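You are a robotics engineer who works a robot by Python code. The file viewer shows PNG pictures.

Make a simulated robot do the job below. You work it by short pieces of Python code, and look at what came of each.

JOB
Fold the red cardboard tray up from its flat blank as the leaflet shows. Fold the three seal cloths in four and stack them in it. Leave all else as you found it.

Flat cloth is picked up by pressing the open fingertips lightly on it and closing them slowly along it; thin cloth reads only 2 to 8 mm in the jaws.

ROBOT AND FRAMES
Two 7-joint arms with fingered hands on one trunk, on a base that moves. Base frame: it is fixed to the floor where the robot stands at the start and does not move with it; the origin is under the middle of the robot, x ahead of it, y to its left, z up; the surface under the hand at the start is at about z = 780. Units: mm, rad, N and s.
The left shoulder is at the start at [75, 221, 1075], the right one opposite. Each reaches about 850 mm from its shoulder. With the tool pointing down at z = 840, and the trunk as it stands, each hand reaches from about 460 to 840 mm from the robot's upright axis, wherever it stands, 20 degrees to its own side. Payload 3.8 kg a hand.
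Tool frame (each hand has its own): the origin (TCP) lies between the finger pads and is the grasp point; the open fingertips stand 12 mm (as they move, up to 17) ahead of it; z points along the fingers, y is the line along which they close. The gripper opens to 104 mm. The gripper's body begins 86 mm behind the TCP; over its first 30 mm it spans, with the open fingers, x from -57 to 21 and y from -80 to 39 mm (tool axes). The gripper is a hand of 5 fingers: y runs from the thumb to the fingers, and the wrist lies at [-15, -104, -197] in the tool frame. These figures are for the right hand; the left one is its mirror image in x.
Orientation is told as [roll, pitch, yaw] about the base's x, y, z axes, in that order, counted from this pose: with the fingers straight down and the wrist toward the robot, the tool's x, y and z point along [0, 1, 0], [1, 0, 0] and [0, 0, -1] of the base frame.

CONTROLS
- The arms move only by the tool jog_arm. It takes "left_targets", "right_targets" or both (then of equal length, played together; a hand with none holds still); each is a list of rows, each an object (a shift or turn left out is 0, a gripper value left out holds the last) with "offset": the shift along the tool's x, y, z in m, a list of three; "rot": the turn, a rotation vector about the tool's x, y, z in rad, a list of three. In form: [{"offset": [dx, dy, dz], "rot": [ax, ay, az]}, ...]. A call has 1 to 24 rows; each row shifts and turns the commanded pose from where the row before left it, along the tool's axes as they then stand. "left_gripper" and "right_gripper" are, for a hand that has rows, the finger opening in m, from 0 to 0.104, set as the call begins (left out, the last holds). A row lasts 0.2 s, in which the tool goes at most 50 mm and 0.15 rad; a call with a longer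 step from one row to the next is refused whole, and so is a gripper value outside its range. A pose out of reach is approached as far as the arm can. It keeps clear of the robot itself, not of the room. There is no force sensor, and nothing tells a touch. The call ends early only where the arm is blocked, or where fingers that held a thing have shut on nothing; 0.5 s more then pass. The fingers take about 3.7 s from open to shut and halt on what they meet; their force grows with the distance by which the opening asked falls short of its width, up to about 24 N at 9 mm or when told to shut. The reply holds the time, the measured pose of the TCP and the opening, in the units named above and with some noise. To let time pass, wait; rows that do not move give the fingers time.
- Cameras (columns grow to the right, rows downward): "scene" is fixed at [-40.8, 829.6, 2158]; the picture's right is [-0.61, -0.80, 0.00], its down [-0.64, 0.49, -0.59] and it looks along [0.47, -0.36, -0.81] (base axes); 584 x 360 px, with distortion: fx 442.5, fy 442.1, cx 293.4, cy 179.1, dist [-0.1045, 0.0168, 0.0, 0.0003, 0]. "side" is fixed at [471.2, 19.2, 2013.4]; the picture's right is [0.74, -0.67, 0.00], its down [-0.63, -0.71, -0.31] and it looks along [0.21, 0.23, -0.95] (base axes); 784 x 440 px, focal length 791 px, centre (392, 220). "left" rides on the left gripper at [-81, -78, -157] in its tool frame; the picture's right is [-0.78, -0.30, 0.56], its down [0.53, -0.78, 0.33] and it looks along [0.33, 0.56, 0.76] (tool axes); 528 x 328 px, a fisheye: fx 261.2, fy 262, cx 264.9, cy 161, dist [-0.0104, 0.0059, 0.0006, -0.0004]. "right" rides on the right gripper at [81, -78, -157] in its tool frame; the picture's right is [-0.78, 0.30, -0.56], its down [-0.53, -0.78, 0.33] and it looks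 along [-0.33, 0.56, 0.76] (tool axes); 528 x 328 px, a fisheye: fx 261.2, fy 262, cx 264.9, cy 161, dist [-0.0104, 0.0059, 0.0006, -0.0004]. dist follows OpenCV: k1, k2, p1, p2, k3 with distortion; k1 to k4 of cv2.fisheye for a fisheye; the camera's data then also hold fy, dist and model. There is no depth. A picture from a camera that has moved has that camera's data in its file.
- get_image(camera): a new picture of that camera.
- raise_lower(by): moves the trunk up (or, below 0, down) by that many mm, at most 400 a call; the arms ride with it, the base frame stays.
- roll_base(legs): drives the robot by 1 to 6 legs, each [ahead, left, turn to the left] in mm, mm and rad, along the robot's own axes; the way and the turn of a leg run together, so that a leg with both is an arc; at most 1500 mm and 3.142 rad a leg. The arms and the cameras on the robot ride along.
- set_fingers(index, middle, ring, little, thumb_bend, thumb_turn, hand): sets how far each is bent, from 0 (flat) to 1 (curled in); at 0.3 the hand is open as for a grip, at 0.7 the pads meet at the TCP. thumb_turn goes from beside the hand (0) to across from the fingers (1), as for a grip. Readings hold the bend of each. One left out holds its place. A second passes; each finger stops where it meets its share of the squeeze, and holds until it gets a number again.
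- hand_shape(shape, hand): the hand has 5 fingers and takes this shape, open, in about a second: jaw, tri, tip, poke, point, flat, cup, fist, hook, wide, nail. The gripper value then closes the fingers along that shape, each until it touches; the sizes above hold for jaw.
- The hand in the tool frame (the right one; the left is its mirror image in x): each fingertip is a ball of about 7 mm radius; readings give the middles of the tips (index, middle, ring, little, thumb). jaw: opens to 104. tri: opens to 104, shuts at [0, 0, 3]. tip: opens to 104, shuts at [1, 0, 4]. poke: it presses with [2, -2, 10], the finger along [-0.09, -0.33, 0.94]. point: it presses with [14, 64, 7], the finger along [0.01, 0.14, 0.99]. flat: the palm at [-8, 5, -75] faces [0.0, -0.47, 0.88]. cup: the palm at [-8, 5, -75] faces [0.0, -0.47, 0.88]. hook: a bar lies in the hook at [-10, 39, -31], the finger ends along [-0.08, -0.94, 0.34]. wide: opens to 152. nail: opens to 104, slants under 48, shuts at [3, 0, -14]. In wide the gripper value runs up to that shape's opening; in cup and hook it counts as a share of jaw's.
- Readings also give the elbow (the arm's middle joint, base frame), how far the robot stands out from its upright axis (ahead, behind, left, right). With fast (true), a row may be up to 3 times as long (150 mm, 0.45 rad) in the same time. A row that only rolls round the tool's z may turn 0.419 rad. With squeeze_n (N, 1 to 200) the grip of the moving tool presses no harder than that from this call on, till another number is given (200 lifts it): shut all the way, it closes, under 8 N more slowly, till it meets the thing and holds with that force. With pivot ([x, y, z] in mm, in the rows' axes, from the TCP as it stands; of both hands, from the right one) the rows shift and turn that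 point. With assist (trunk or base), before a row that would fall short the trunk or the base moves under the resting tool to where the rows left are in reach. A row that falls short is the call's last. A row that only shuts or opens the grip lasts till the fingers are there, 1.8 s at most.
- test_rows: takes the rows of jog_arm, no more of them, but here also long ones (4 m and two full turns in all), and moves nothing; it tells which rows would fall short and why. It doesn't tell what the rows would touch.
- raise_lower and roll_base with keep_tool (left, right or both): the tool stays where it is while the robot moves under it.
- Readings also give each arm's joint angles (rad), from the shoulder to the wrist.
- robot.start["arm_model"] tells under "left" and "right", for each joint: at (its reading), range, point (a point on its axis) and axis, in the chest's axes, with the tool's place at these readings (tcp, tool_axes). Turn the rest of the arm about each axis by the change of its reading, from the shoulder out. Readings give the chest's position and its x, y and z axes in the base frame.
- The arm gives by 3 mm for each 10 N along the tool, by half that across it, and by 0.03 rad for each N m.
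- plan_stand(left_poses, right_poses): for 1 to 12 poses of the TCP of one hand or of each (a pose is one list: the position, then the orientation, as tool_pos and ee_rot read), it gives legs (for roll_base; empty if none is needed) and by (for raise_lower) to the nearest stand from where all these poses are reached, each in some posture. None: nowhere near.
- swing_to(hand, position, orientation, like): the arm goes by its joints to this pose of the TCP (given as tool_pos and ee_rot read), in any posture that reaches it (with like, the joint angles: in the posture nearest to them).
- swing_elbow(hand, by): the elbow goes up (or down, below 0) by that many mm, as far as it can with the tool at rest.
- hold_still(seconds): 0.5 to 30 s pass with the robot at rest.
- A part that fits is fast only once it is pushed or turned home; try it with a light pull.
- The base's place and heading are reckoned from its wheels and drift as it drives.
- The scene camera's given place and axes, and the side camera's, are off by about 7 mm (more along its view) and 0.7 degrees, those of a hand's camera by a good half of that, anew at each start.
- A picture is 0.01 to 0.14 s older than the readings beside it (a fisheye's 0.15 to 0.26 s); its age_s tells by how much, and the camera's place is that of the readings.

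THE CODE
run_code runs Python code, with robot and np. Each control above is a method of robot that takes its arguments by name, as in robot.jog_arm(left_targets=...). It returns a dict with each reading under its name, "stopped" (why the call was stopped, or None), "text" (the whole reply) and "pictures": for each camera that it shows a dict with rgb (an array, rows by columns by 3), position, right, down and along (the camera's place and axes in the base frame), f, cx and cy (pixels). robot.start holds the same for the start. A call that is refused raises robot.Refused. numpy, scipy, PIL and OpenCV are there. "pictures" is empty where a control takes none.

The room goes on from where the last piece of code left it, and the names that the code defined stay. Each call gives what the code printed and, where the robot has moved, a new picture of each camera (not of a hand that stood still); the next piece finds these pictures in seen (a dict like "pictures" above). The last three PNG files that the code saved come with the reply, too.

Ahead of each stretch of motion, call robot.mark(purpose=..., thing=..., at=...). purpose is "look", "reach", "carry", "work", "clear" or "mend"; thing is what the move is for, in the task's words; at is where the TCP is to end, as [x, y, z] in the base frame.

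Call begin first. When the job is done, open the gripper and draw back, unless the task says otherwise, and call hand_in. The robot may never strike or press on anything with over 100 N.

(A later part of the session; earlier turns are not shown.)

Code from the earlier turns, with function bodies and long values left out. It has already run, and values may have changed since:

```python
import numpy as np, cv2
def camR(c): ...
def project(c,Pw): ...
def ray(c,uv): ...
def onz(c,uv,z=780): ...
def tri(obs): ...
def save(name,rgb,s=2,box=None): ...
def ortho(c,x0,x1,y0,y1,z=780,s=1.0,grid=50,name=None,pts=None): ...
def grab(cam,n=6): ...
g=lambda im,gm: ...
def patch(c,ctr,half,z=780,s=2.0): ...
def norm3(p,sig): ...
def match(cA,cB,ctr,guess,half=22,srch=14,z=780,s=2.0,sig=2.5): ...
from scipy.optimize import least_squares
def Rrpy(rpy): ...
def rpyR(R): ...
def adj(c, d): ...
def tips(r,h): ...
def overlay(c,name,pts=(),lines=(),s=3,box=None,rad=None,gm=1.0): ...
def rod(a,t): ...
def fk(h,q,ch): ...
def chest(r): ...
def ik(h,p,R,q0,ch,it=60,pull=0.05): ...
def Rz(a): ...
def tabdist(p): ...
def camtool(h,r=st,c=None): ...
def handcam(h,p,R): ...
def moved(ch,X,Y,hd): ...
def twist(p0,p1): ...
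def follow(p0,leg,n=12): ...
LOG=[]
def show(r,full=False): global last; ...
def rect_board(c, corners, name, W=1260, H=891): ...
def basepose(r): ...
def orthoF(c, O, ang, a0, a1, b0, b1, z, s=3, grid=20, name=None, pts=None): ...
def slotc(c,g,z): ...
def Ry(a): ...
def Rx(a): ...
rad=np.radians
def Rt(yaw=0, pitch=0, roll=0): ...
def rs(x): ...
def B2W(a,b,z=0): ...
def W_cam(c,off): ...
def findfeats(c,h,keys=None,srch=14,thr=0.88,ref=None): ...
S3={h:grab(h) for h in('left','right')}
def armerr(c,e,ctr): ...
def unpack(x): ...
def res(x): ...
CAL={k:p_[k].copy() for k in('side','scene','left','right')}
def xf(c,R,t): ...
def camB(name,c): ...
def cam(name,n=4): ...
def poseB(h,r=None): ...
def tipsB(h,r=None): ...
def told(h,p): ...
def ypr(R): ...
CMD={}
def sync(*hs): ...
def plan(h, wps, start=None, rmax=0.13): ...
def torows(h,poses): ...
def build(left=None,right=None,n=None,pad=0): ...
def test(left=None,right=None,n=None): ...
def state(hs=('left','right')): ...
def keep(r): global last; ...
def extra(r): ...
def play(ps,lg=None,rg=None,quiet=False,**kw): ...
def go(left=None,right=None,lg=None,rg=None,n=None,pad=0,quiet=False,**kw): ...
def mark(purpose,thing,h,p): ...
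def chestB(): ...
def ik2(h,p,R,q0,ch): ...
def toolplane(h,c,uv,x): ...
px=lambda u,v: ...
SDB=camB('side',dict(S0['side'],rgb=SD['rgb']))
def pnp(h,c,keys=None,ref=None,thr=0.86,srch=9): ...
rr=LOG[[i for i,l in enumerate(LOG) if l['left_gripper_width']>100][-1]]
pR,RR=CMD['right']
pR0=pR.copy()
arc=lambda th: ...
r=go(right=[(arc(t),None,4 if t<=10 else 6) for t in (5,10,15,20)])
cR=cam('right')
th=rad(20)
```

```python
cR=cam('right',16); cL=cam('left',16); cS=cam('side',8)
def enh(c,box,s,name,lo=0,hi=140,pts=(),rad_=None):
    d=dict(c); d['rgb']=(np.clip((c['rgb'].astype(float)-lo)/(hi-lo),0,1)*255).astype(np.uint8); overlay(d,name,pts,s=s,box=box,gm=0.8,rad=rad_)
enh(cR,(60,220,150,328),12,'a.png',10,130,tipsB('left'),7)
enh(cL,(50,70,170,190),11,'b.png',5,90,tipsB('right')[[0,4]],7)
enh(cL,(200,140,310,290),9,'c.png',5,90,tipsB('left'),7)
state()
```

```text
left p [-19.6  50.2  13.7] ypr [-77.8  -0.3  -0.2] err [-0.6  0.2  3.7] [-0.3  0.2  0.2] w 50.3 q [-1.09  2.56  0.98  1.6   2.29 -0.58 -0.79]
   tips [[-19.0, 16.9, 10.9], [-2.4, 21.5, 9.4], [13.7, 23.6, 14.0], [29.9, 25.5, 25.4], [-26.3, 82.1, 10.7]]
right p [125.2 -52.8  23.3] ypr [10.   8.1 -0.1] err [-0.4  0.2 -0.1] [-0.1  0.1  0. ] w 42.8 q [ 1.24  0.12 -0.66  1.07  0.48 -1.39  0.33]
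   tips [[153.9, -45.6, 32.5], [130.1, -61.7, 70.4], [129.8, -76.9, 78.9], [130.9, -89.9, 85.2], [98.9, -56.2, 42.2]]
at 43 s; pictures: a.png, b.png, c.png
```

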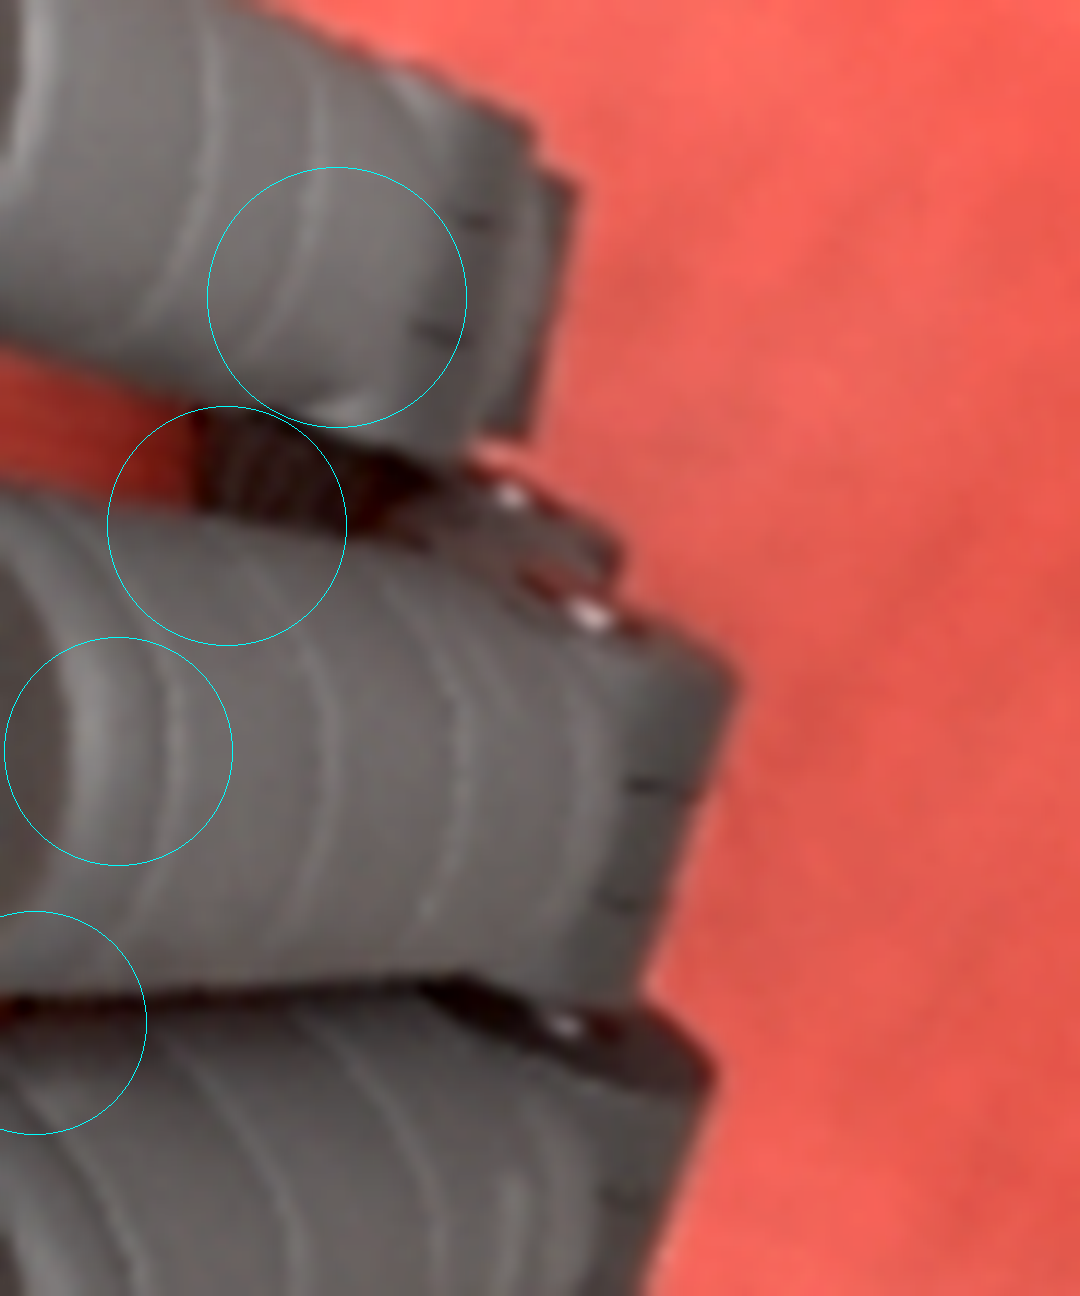

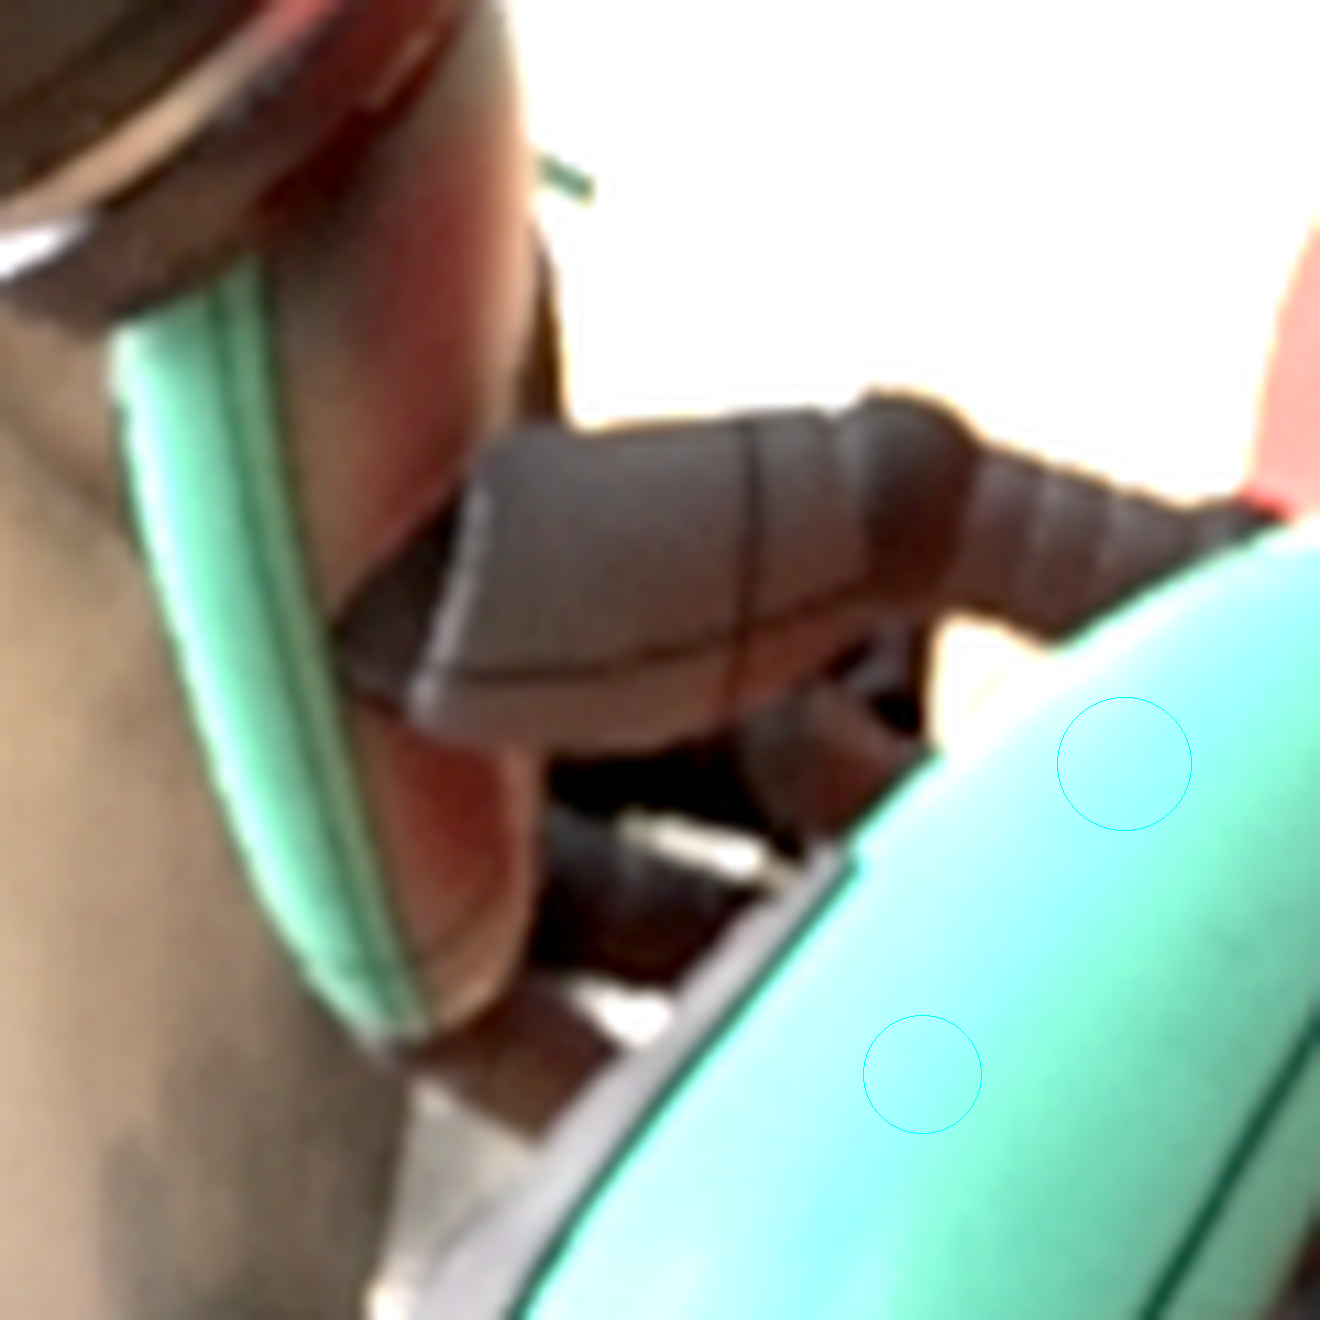

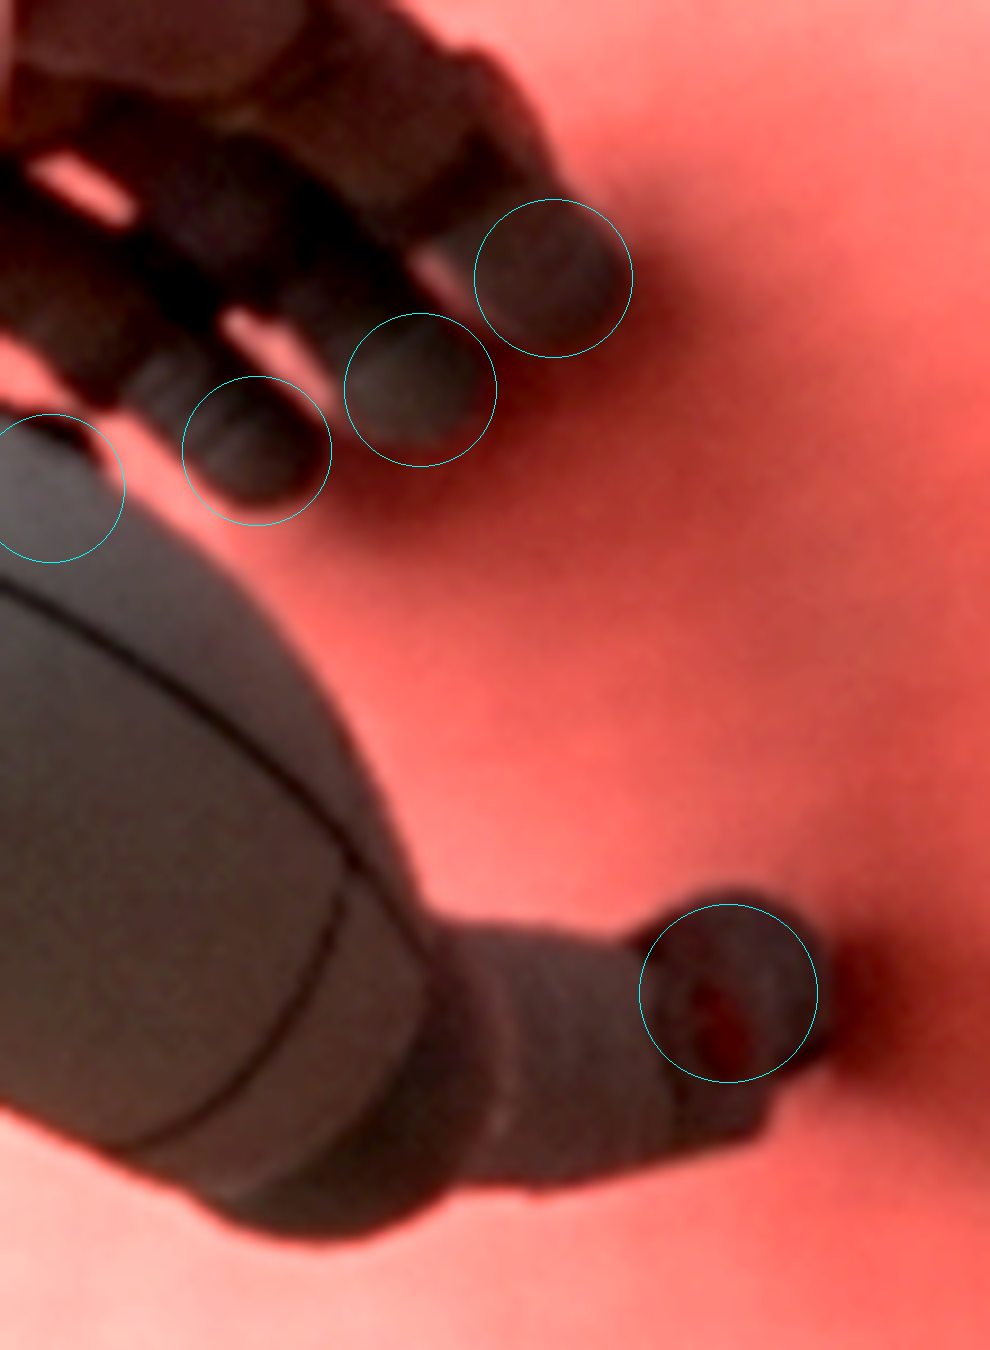

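```python
enh(cR,(228,215,288,295),16,'a.png',5,110,tipsB('right')[[0,4]],7)
enh(cR,(258,140,318,200),18,'b.png',5,170,tipsB('right')[[0,4]],7)
lib5=r'''
PN=['a','b','th','far','near','eRf','eRn','eLf','eLn','oR','sR','iR','oL','sL','iL']
def model(m):
    # m: dict of pose (mm, deg) and crease angles (deg); gives panels as 3D polygons in B
    g=lambda k:rad(m.get(k,0.)); out={}; zt=1.5
    out['base']=np.array([[84.5,128,zt],[84.5,-128,zt],[-84.5,-128,zt],[-84.5,128,zt]])
    for k,sa in(('far',1),('near',-1)):
        o=np.array([84.5*sa,0,zt]); u=np.array([sa*np.cos(g(k)),0,np.sin(g(k))]); n=np.array([-sa*np.sin(g(k)),0,np.cos(g(k))]); eb=np.array([0,1.,0])
        out[k]=np.array([o+eb*125.5,o+eb*125.5+u*73,o-eb*125.5+u*73,o-eb*125.5])
        for e,sb in(('L',1),('R',-1)):
            kk='e'+e+k[0]; d=eb*sb*np.cos(g(kk))+n*np.sin(g(kk)); o2=o+eb*sb*125.5
            out[kk]=np.array([o2+u*h_+d*l_ for l_,h_ in[(0,3),(75,3),(79.5,7),(79.5,55.5),(56,67),(0,71)]])
    ea=np.array([1.,0,0])
    for e,sb in(('L',1),('R',-1)):
        dr=lambda t:np.array([0,sb*np.cos(t),np.sin(t)]); t1=g('o'+e); t2=t1+g('s'+e); t3=t2+g('i'+e)
        p0=np.array([0,128.*sb,zt]); p1=p0+74.5*dr(t1); p2=p1+6*dr(t2); p3=p2+71*dr(t3); p4=p3+3.5*dr(t3)
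        out['o'+e]=np.array([p0+ea*85.5,p1+ea*85.5,p1-ea*85.5,p0-ea*85.5])
        out['i'+e]=np.array([p2+ea*82,p3+ea*78.7,p3+ea*60,p4+ea*57,p4+ea*31,p3+ea*28,p3-ea*28,p4-ea*31,p4-ea*57,p3-ea*60,p3-ea*78.7,p2-ea*82])
        for sa in(1,-1): out['slot%s%d'%(e,sa)]=np.array([[27*sa,119.5*sb,zt],[62*sa,119.5*sb,zt],[62*sa,124.5*sb,zt],[27*sa,124.5*sb,zt]])
    Rm=Rz(g('th')); t=np.array([m.get('a',0),m.get('b',0),0.])
    return {k:v@Rm.T+t for k,v in out.items()}
def wire(m,keys=None): return [np.vstack([v,v[:1]]) for k,v in model(m).items() if keys is None or k in keys]
def redness(c,sig=0.7):
    im=cv2.GaussianBlur(np.asarray(c['rgb'],np.float32),(0,0),sig)+4; return (im[...,0]-im[...,1])/(im[...,0]+im[...,1])
def fit_edges(m,free,cs,panels=None,srch=5,iters=4,verbose=True):
    # pulls panel outlines onto red / not-red edges
    m=dict(m); from scipy.ndimage import map_coordinates as mc
    RD=[redness(c) for c in cs]; GR=[np.asarray(c['rgb'],np.float32).sum(2) for c in cs]
    for it in range(iters):
        md=model(m); ob=[]
        for ci,c in enumerate(cs):
            H,W_=RD[ci].shape
            for k,poly_ in md.items():
                if k.startswith('slot') or (panels and k not in panels): continue
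                ctr=project(c,poly_.mean(0))
                for j in range(len(poly_)):
                    p,q=poly_[j],poly_[(j+1)%len(poly_)]; L=np.linalg.norm(q-p)
                    if L<10: continue
                    for s in np.arange(4,L-3,5)/L:
                        uv=project(c,[p+(q-p)*s,p+(q-p)*(s+.01)]); t=uv[1]-uv[0]
                        if not(8<uv[0,0]<W_-8 and 8<uv[0,1]<H-8) or np.linalg.norm(t)<1e-6: continue
                        n=np.array([t[1],-t[0]])/np.linalg.norm(t)
                        if n@(uv[0]-ctr)<0: n=-n
                        ss=np.arange(-srch,srch+.01,.25); xy=uv[0]+ss[:,None]*n; pr=mc(RD[ci],[xy[:,1],xy[:,0]],order=1,mode='nearest')
                        if pr[:4].mean()<0.33 or pr[-4:].mean()>0.2 or mc(GR[ci],[xy[-3:,1],xy[-3:,0]],order=1,mode='nearest').mean()<200: continue
                        mid=(pr[:4].mean()+pr[-4:].mean())/2; i=np.argmax(pr<mid)
                        if i==0: continue
                        d=ss[i-1]+.25*(pr[i-1]-mid)/(pr[i-1]-pr[i]); ob.append((ci,k,j,s,uv[0]+d*n,n))
        x0=np.array([m.get(k,0.) for k in free])
        def f(x):
            md=model({**m,**dict(zip(free,x))}); r=[]
            for ci,c in enumerate(cs):
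                o=[o for o in ob if o[0]==ci]
                if o:
                    X=np.array([md[k][j]*(1-s)+md[k][(j+1)%len(md[k])]*s for _,k,j,s,_,_ in o]); r.append(((project(c,X)-np.array([q[4] for q in o]))*np.array([q[5] for q in o])).sum(1))
            return np.r_[np.concatenate(r),(x-x0)*0.05]
        s=least_squares(f,x0,loss='cauchy',f_scale=0.8); m.update(dict(zip(free,map(float,s.x))))
    if verbose:
        cnt={}
        for o in ob: cnt[o[1]]=cnt.get(o[1],0)+1
        print({k:round(v,1) for k,v in m.items()},'med',round(float(np.median(np.abs(s.fun))),2),cnt)
    return m
'''
open('lib5.py','w').write(lib5); exec(lib5)
M0=fit_edges({},['a','b','th'],[SDB])
M1=fit_edges({},['a','b','th'],[cS]); M1=fit_edges(M1,['a','b','th','far'],[cS])
overlay(cS,'c.png',lines=wire(M1),s=4,box=(180,110,540,420));
```

```text
{'a': 0.4, 'b': 0.1, 'th': 0.1} med 0.13 {'far': 49, 'eLf': 23, 'eRf': 23, 'eLn': 9, 'eRn': 9, 'oL': 6, 'iL': 50, 'oR': 12, 'iR': 50}
{'a': -0.2, 'b': -0.4, 'th': -0.3} med 0.17 {'far': 34, 'eLf': 23, 'eRf': 23, 'eLn': 8, 'oL': 5, 'iL': 38, 'oR': 13, 'iR': 50}
{'a': -0.2, 'b': -0.4, 'th': -0.3, 'far': -0.0} med 0.17 {'far': 34, 'eLf': 23, 'eRf': 23, 'eLn': 8, 'oL': 5, 'iL': 38, 'oR': 13, 'iR': 50}
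at 43 s; pictures: a.png, b.png, c.png
```

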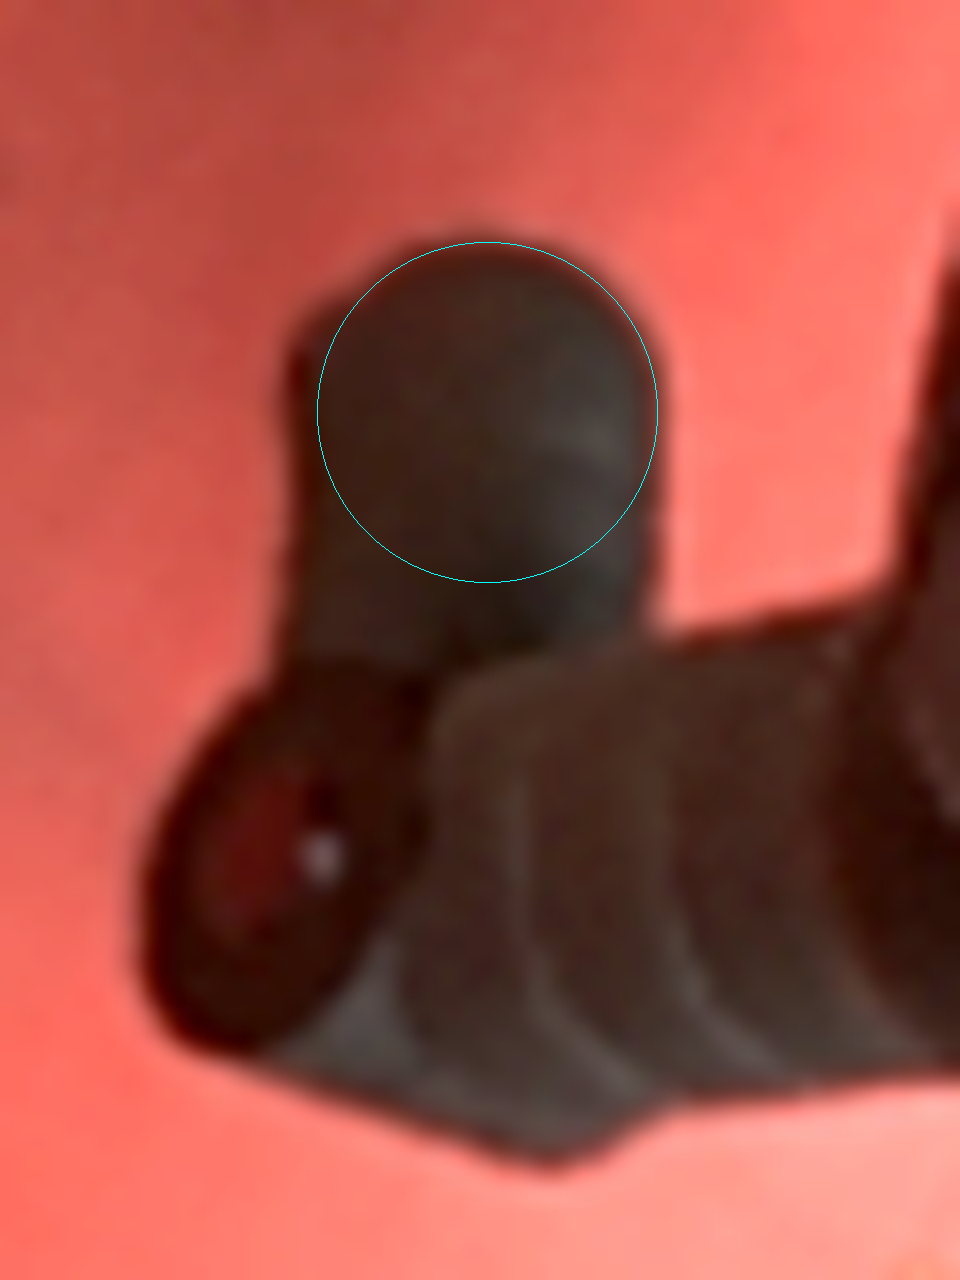

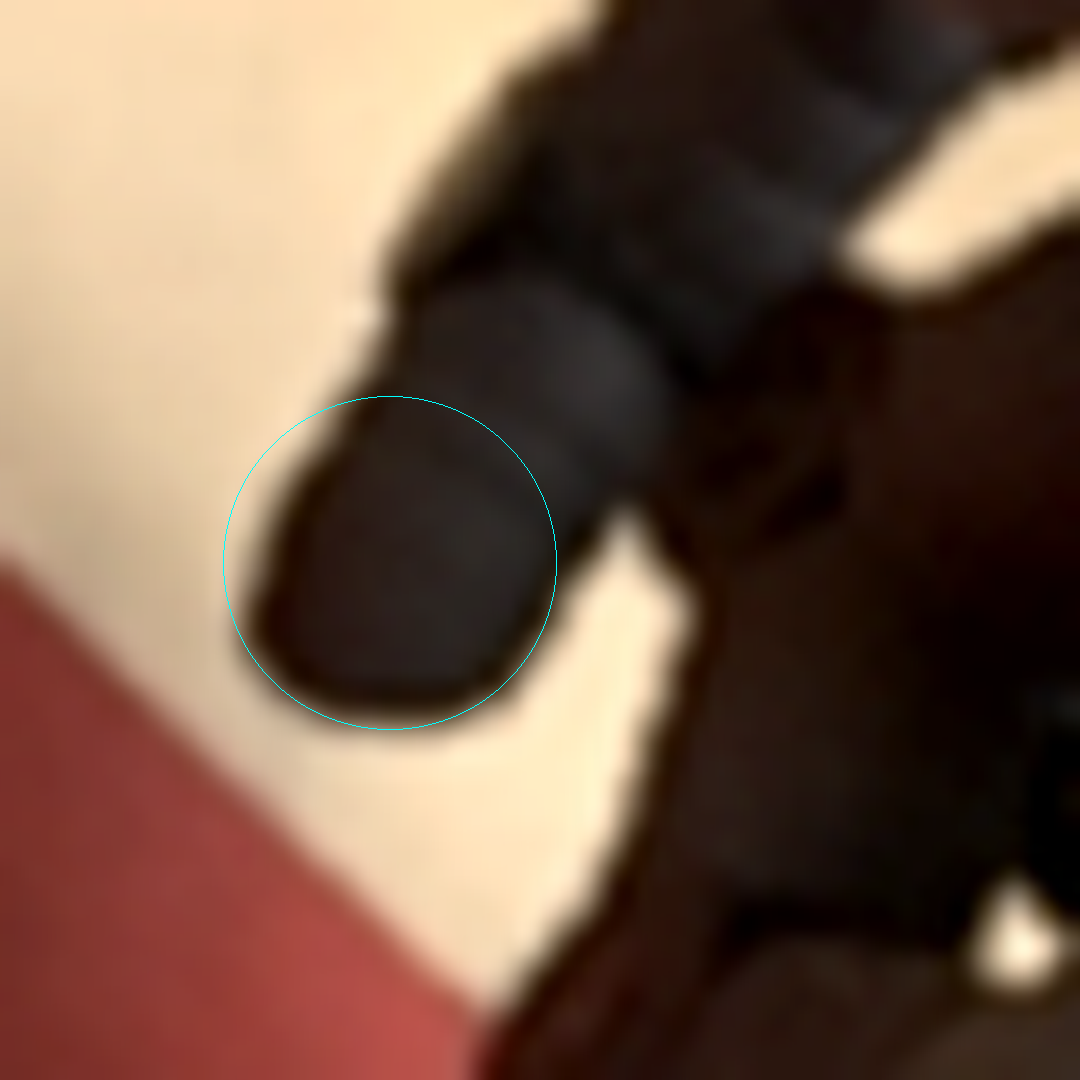

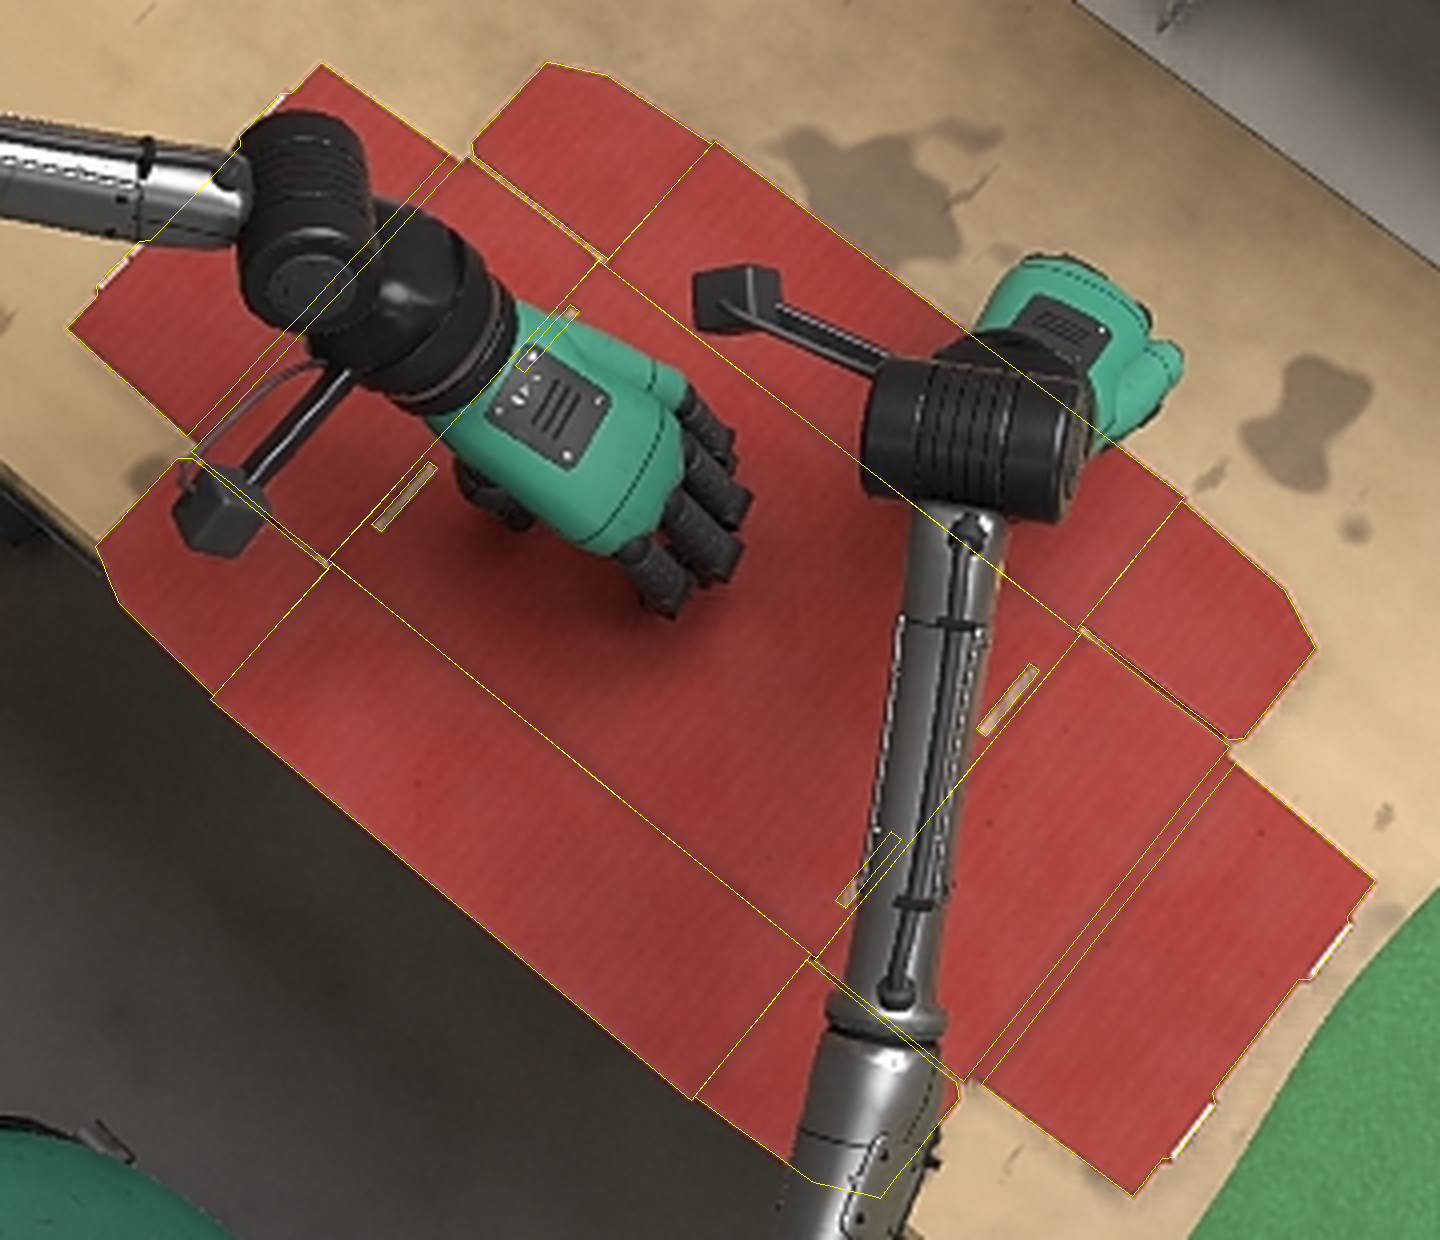

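```python
def tooldepth(h,c,uv,z):
    p,R=poseB(h); o=R.T@(c['position']-p); v=ray(c,uv)[0]@R; return o+v*(z-o[2])/v[2]
tc=tooldepth('right',cR,(228+487/16-.47,215+410/16-.47),-15); print('thumb ctr',tc)
for dz in (6,8,10): print(dz,np.round(tooldepth('right',cR,(228+290/16-.47,215+332/16-.47),-15+dz)-tc,1))
ic=tooldepth('right',cR,(258+410/18-.47,140+570/18-.47),-13.5); print('index ctr',ic)
for dz in (6,8,10): print(dz,np.round(tooldepth('right',cR,(258+238/18-.47,140+640/18-.47),-13.5+dz)-ic,1))
# joint hubs
for nm,uv,z in [('th IP cap',(228+275/16,215+860/16),-23),('th IP axis end a',(228+215/16,215+1055/16),-23),('th IP axis end b',(228+555/16,215+1175/16),-23)]:
    print(nm,np.round(tooldepth('right',cR,np.array(uv)-.47,z),1))
enh(cR,(255,100,345,200),12,'a.png',5,130)
```

```text
thumb ctr [  1.16748797 -28.82324433 -15.        ]
6 [6.7 1.  6. ]
8 [5.7 1.7 8. ]
10 [ 4.8  2.4 10. ]
index ctr [  1.16187046  28.05897234 -13.5       ]
6 [ 3.5 -3.7  6. ]
8 [ 2.5 -2.4  8. ]
10 [ 1.6 -1.  10. ]
th IP cap [  7.7 -51.3 -23. ]
th IP axis end a [  7.3 -59.  -23. ]
th IP axis end b [ -8.2 -58.3 -23. ]
at 43 s; pictures: a.png
```

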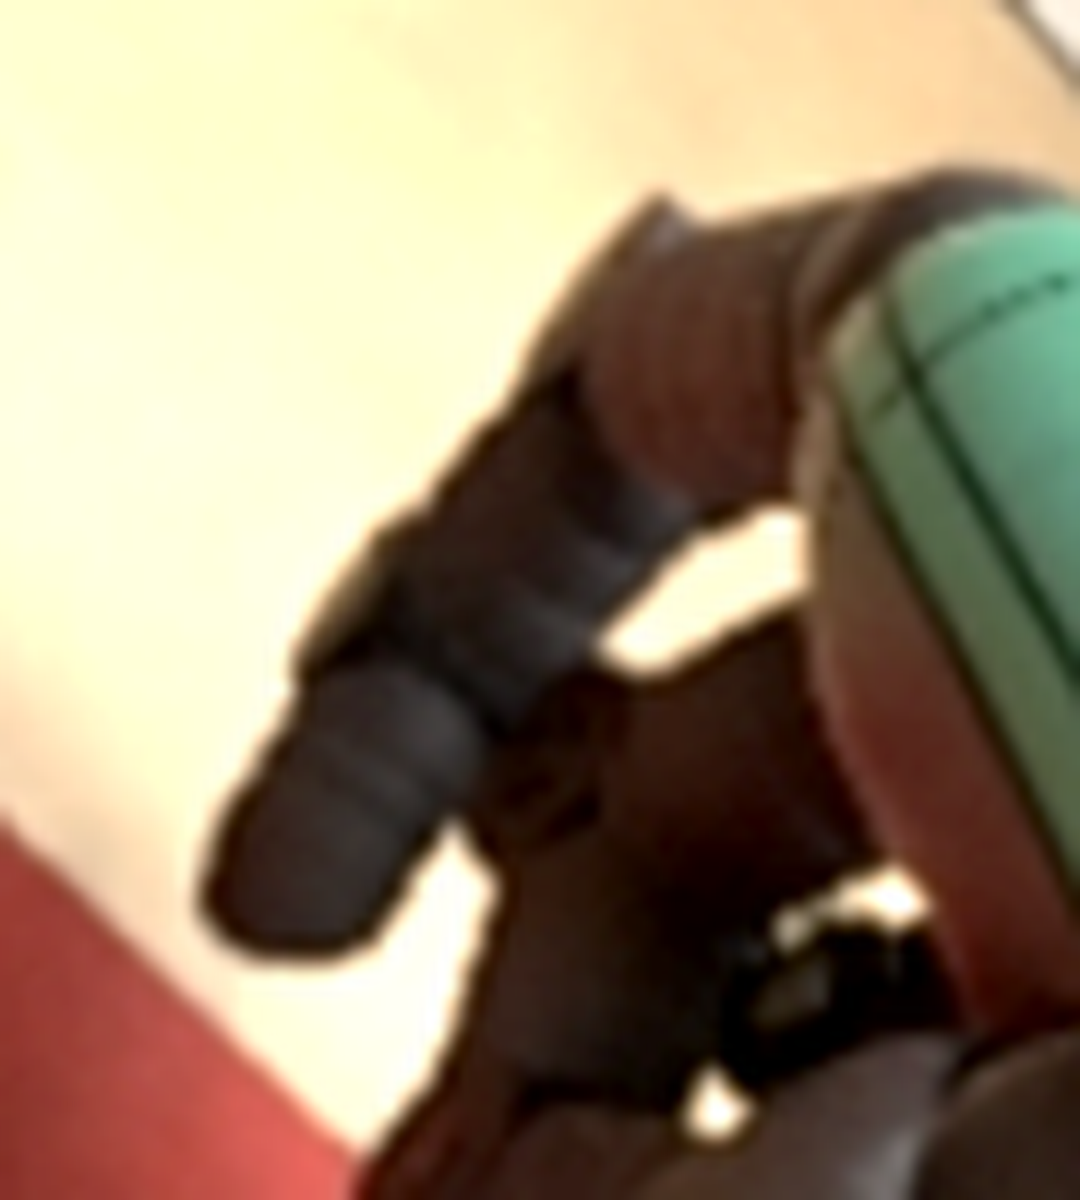

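```python
THN={'right':np.array([1.1,-28.9,-15.]),'left':np.array([-1.1,-28.9,-15.])}; IXN={'right':np.array([1.,27.5,-13.6]),'left':np.array([-1.,27.5,-13.6])}
def at(tip,p,R): return np.array(p,float)-R@tip
def ikrun(h,ps,every=2):
    q=np.array(last[h+'_joint angles']); ch=chestB()
    for i,(p,R) in enumerate(ps):
        q,e,mg,pts=ik2(h,p,R,q,ch)
        if i%every==0 or i==len(ps)-1: print(i,np.round(p),'e',round(e,1),'mg',round(mg,2),np.round(q,2),'elbow',np.round(pts[3]))
Rn=Rt(22,-22); T_=THN['right']
w1=[(at(T_,(-20,-60,70),Rt(16,-6)),Rt(16,-6),35,60),(at(T_,(-174,-55,45),Rn),Rn,35,30),(at(T_,(-174,-55,-10),Rn),Rn,14,10),(at(T_,(-150,-55,-10),Rn),Rn,9)]
test(right=w1); ikrun('right',build(right=w1)['right'])
```

```text
15 rows: right hand would fall short: row 9 (row 9: joint 4 at its end (1 is at the shoulder); short by 6.0 mm and 0.0 rad; another posture of the arm reaches the last pose; with assist the robot looks for a place from which the rows are in reach)
right fingertips at the last pose, as now bent (base frame): [[597.0, 241.0, 790.0], [568.0, 209.0, 809.0], [571.0, 192.0, 815.0], [574.0, 180.0, 820.0], [552.0, 211.0, 770.0]]
0 [ 93. -53.  33.] e 0.0 mg 0.6 [ 1.17  0.29 -0.78  1.37  0.56 -1.4   0.46] elbow [-250. -270.  147.]
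2 [ 28. -52.  50.] e 0.0 mg 0.69 [ 1.22  0.62 -1.05  1.81  0.67 -1.29  0.76] elbow [-274. -355.  171.]
4 [-38. -50.  53.] e 0.0 mg 0.35 [ 1.27  0.84 -1.25  2.15  0.56 -1.19  1.01] elbow [-303. -406.  197.]
6 [-105.  -46.   46.] e 0.1 mg 0.08 [ 1.13  0.97 -1.28  2.42  0.27 -1.17  1.15] elbow [-343. -432.  187.]
8 [-140.  -44.   30.] e 3.6 mg 0.0 [ 0.61  0.93 -0.97  2.5   0.02 -1.14  0.99] elbow [-407. -425.  122.]
10 [-144.  -44.    4.] e 0.1 mg 0.03 [ 0.5   0.92 -0.95  2.47 -0.07 -1.08  0.99] elbow [-425. -423.  112.]
12 [-137.  -44.  -13.] e 0.1 mg 0.08 [ 0.45  0.89 -0.92  2.42 -0.1  -1.03  0.96] elbow [-433. -417.  103.]
14 [-120.  -44.  -13.] e 0.0 mg 0.13 [ 0.47  0.85 -0.89  2.37 -0.05 -1.01  0.92] elbow [-427. -410.   97.]
at 43 s; pictures: scene, side
```

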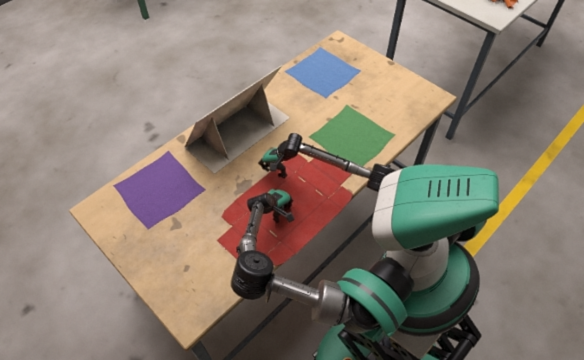

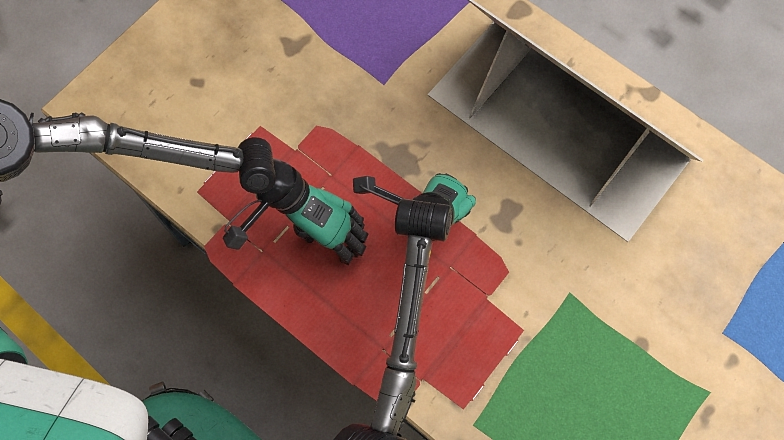

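```python
Rn=Rt(33,-20)
w1=[(at(T_,(-20,-62,55),Rt(22,-6)),Rt(22,-6),35,60),(at(T_,(-171,-52,26),Rn),Rn,30,14),(at(T_,(-171,-52,-10),Rn),Rn,12,7),(at(T_,(-150,-50,-10),Rn),Rn,8)]
test(right=w1); ps=build(right=w1)['right']
for p,R in ps: print(np.round(p+R@T_),np.round(p+R@IXN['right']))
```

```text
15 rows: every row is in reach
right fingertips at the last pose, as now bent (base frame): [[590.0, 254.0, 788.0], [568.0, 218.0, 809.0], [574.0, 202.0, 815.0], [580.0, 191.0, 820.0], [551.0, 216.0, 770.0]]
[ 66. -58.  46.] [120. -45.  41.]
[ 33. -60.  49.] [ 87. -43.  48.]
[  0. -61.  51.] [ 53. -41.  53.]
[-30. -60.  50.] [ 22. -39.  55.]
[-59. -59.  47.] [ -8. -36.  55.]
[-87. -58.  42.] [-38. -33.  53.]
[-115.  -56.   37.] [-67. -29.  50.]
[-143.  -54.   32.] [-96. -26.  47.]
[-165.  -53.   25.] [-121.  -24.   43.]
[-171.  -52.   15.] [-126.  -23.   33.]
[-171.  -52.    4.] [-126.  -23.   22.]
[-170.  -52.   -7.] [-125.  -23.   11.]
[-165.  -51.  -10.] [-120.  -22.    8.]
[-158.  -51.  -10.] [-113.  -22.    8.]
[-150.  -50.  -10.] [-105.  -21.    8.]
at 43 s; pictures: scene, side
```

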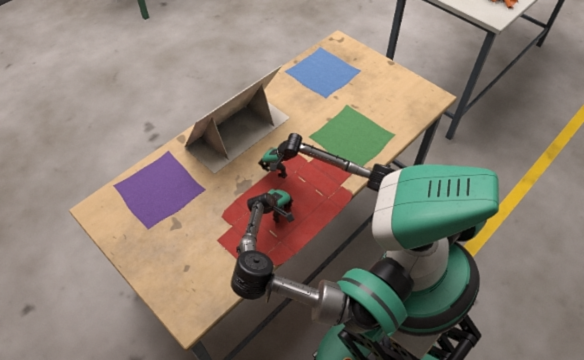

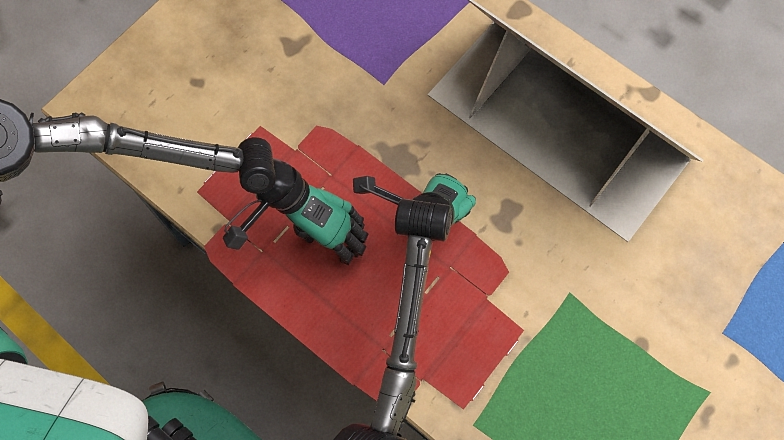

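```python
Rn=Rt(34,-25)
w1=[(at(T_,(-20,-85,55),Rt(22,-6)),Rt(22,-6),35,60),(at(T_,(-171,-68,22),Rn),Rn,30,12),(at(T_,(-171,-68,-8.5),Rn),Rn,11,7),(at(T_,(-150,-66,-8.5),Rn),Rn,8)]
r=test(right=w1)
if r['text'].startswith('every'):
    mark('reach','the near long wall of the red tray','right',w1[-1][0])
    r=go(right=w1); state(('left',))
    cR=cam('right'); overlay(cR,'a.png',tipsB('right')[[0,4]],wire(M1),rad=7,s=3,gm=0.6);
```

```text
15 rows: every row is in reach
right fingertips at the last pose, as now bent (base frame): [[591.0, 238.0, 794.0], [568.0, 200.0, 811.0], [575.0, 184.0, 817.0], [580.0, 173.0, 821.0], [554.0, 201.0, 771.0]]
note None ["right joints allow a turn about the tool's z of: [1.047, -5.061]"]
right p [-123.4  -48.7   -9.6] ypr [ 34.1 -24.9   0.1] err [-0.9  0.1  0.3] [0.  0.1 0.1] w 42.8 q [ 0.16  0.78 -0.53  2.37  0.27 -0.76  0.4 ]
   tips [[-108.0, -35.9, 14.2], [-136.7, -69.6, 31.7], [-134.2, -86.0, 37.2], [-130.6, -99.2, 41.8], [-150.9, -66.0, -8.1]]
left p [-19.2  49.9  13.8] ypr [-77.8  -0.4  -0.1] err [-0.2 -0.1  3.8] [-0.4  0.   0.2] w 49.6 q [-1.1   2.56  0.98  1.6   2.29 -0.58 -0.79]
   tips [[-18.6, 16.7, 11.0], [-2.0, 21.3, 9.6], [14.1, 23.3, 14.2], [30.2, 25.2, 25.7], [-25.9, 81.8, 10.8]]
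at 47 s; pictures: scene, right, side, a.png
```

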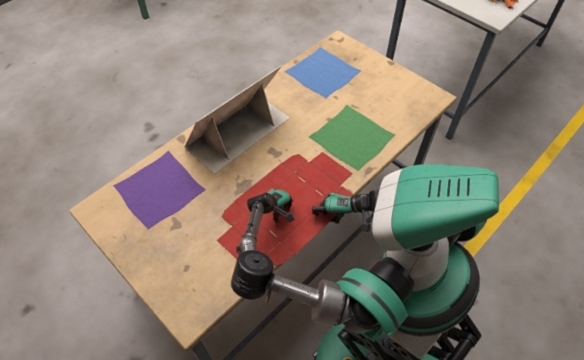

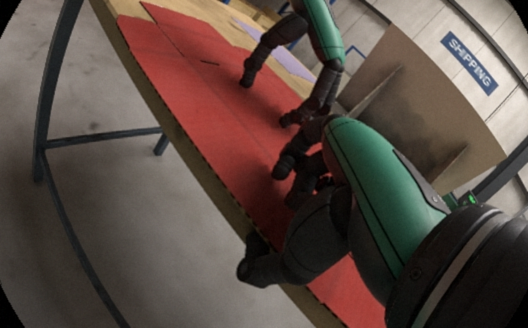

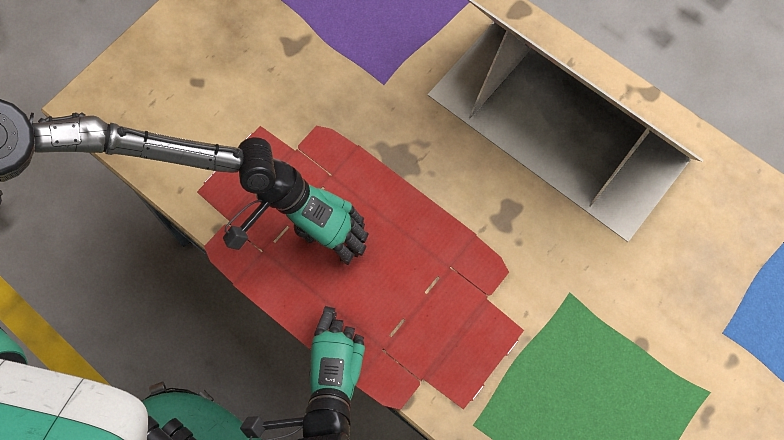

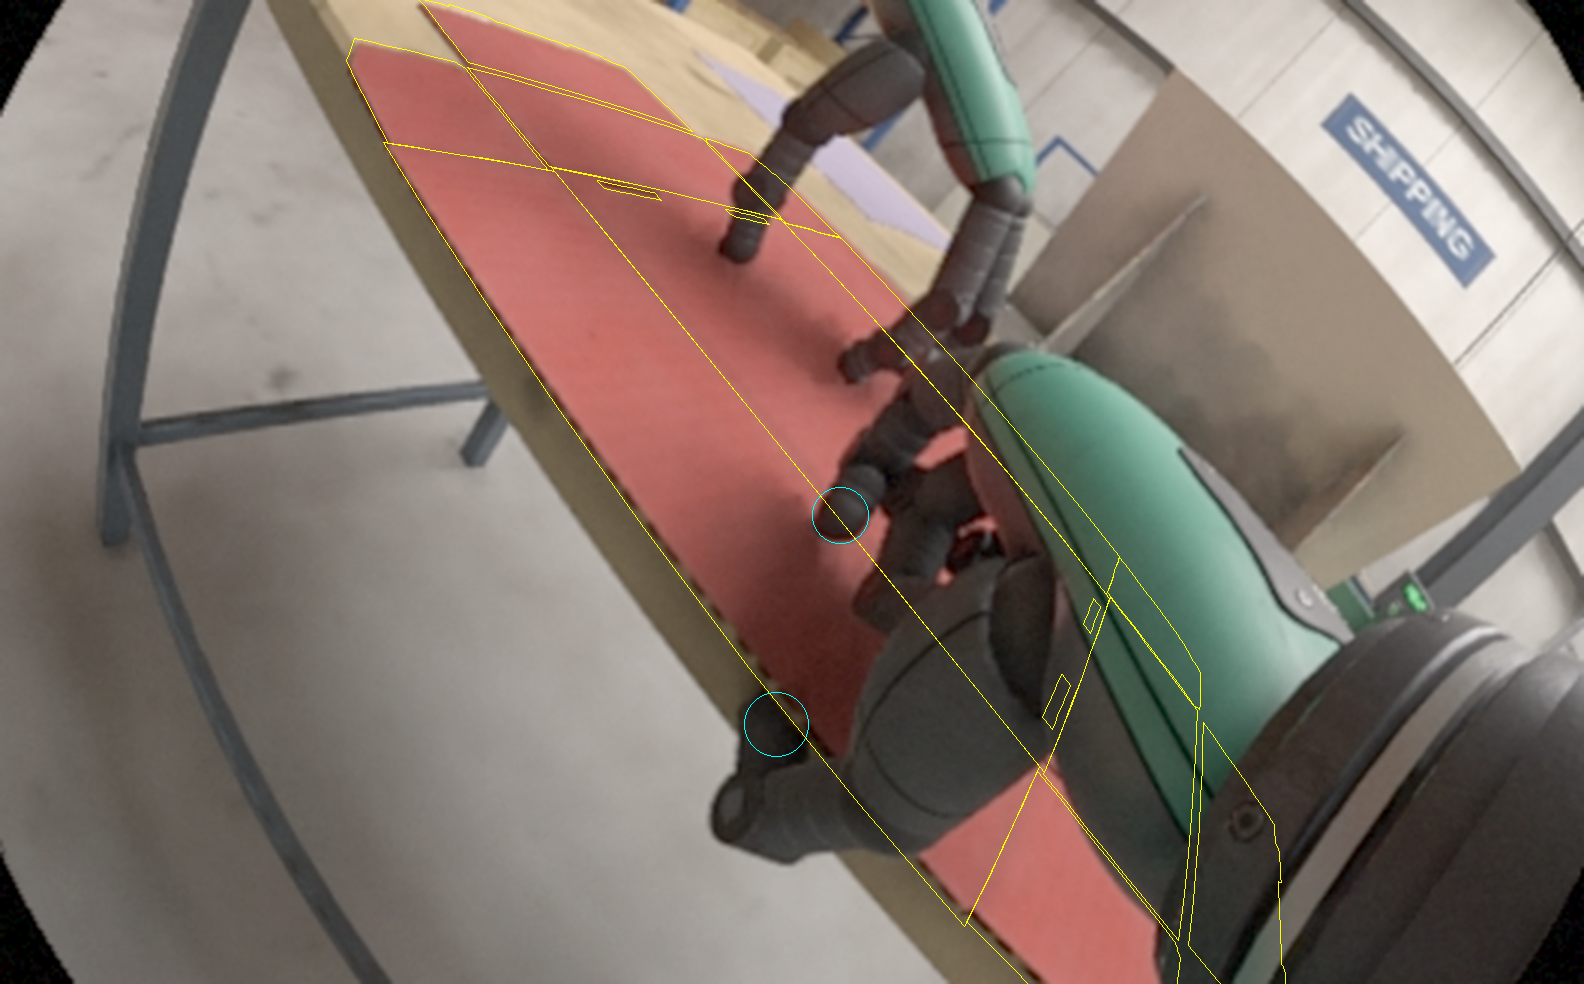

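```python
def wallpt(th,rho,b,sa,a0=0,off=8.3):
    t=rad(th); return np.array([a0+sa*(84.5+rho*np.cos(t)+off*np.sin(t)),b,2+rho*np.sin(t)-off*np.cos(t)])
w=[(at(T_,wallpt(t,np.interp(t,[0,40,120],[65,60,58]),-66,-1,-0.6),Rn),Rn,8 if t<=24 else 11) for t in (8,16,24,36,48,60,72,84,94,104,112)]
w2=[(at(T_,wallpt(t,r_,-68,-1,-0.6),Rn),Rn,13) for t,r_ in ((95,59),(78,62),(64,66))]
r=test(right=w)
if r['text'].startswith('every'):
    mark('work','the near long wall of the red tray','right',w[-1][0])
    r=go(right=w,pad=1); state(('left',)); over={k:camB(k,v) for k,v in r['pictures'].items()}
    r=go(right=w2)
    cR=cam('right'); cS=cam('side'); cL=cam('left')
    M2=fit_edges(M1,['a','b','th'],[cS],panels=['far','eLf','eRf','oL','iL','oR','iR'])
    overlay(over['side'],'a.png',lines=wire({**M2,'near':112}),s=4,box=(180,110,540,420)); overlay(cS,'b.png',lines=wire({**M2,'near':90}),s=4,box=(180,110,540,420));overlay(cL,'c.png',lines=wire({**M2,'near':90}),s=3,gm=0.6);
```

```text
12 rows: every row is in reach
right fingertips at the last pose, as now bent (base frame): [[669.0, 252.0, 862.0], [646.0, 215.0, 879.0], [652.0, 198.0, 884.0], [658.0, 187.0, 889.0], [632.0, 215.0, 839.0]]
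note None ["right joints allow a turn about the tool's z of: [1.92, -3.665]"]
right p [-43.4 -48.7  58.3] ypr [ 34.2 -25.2  -0.3] err [0.  0.1 0.6] [-0.1 -0.3  0.1] w 42.8 q [ 0.53  0.7  -0.54  2.22  0.54 -0.93  0.3 ]
   tips [[-28.2, -35.9, 82.2], [-57.1, -69.5, 99.5], [-54.6, -85.8, 105.1], [-51.1, -99.1, 109.7], [-71.0, -66.0, 59.6]]
left p [-17.6  50.   13.7] ypr [-77.6  -0.3   0. ] err [1.4 0.  3.7] [-0.3 -0.1  0.4] w 50.3 q [-1.09  2.56  0.98  1.59  2.28 -0.58 -0.79]
   tips [[-16.8, 16.8, 10.9], [-0.3, 21.4, 9.5], [15.9, 23.6, 14.1], [31.9, 25.5, 25.6], [-25.7, 81.4, 11.1]]
note None ["right joints allow a turn about the tool's z of: [1.745, -4.014]"]
right p [-94.3 -50.5  57.1] ypr [ 34.1 -25.2  -0.2] err [-0.4  0.3  0.8] [-0.  -0.3 -0. ] w 42.2 q [ 0.38  0.77 -0.49  2.4   0.46 -0.94  0.38]
   tips [[-79.1, -37.7, 81.0], [-108.0, -71.3, 98.3], [-105.6, -87.7, 103.8], [-102.0, -101.0, 108.5], [-122.9, -66.3, 58.3]]
{'a': 18.0, 'b': -7.9, 'th': 2.2, 'far': -0.0} med 0.76 {'eLf': 13, 'oL': 1, 'iL': 1, 'oR': 8}
Traceback (most recent call last):
  File "code38", line 13, in <module>
    overlay(over['side'],'a.png',lines=wire({**M2,'near':112}),s=4,box=(180,110,540,420)); overlay(cS,'b.png',lines=wire({**M2,'near':90}),s=4,box=(180,110,540,420));overlay(cL,'c.png',lines=wire({**M2,'near':90}),s=3,gm=0.6);
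            ~~~~^^^^^^^^
KeyError: 'side'
at 51 s; pictures: scene, right, side
```

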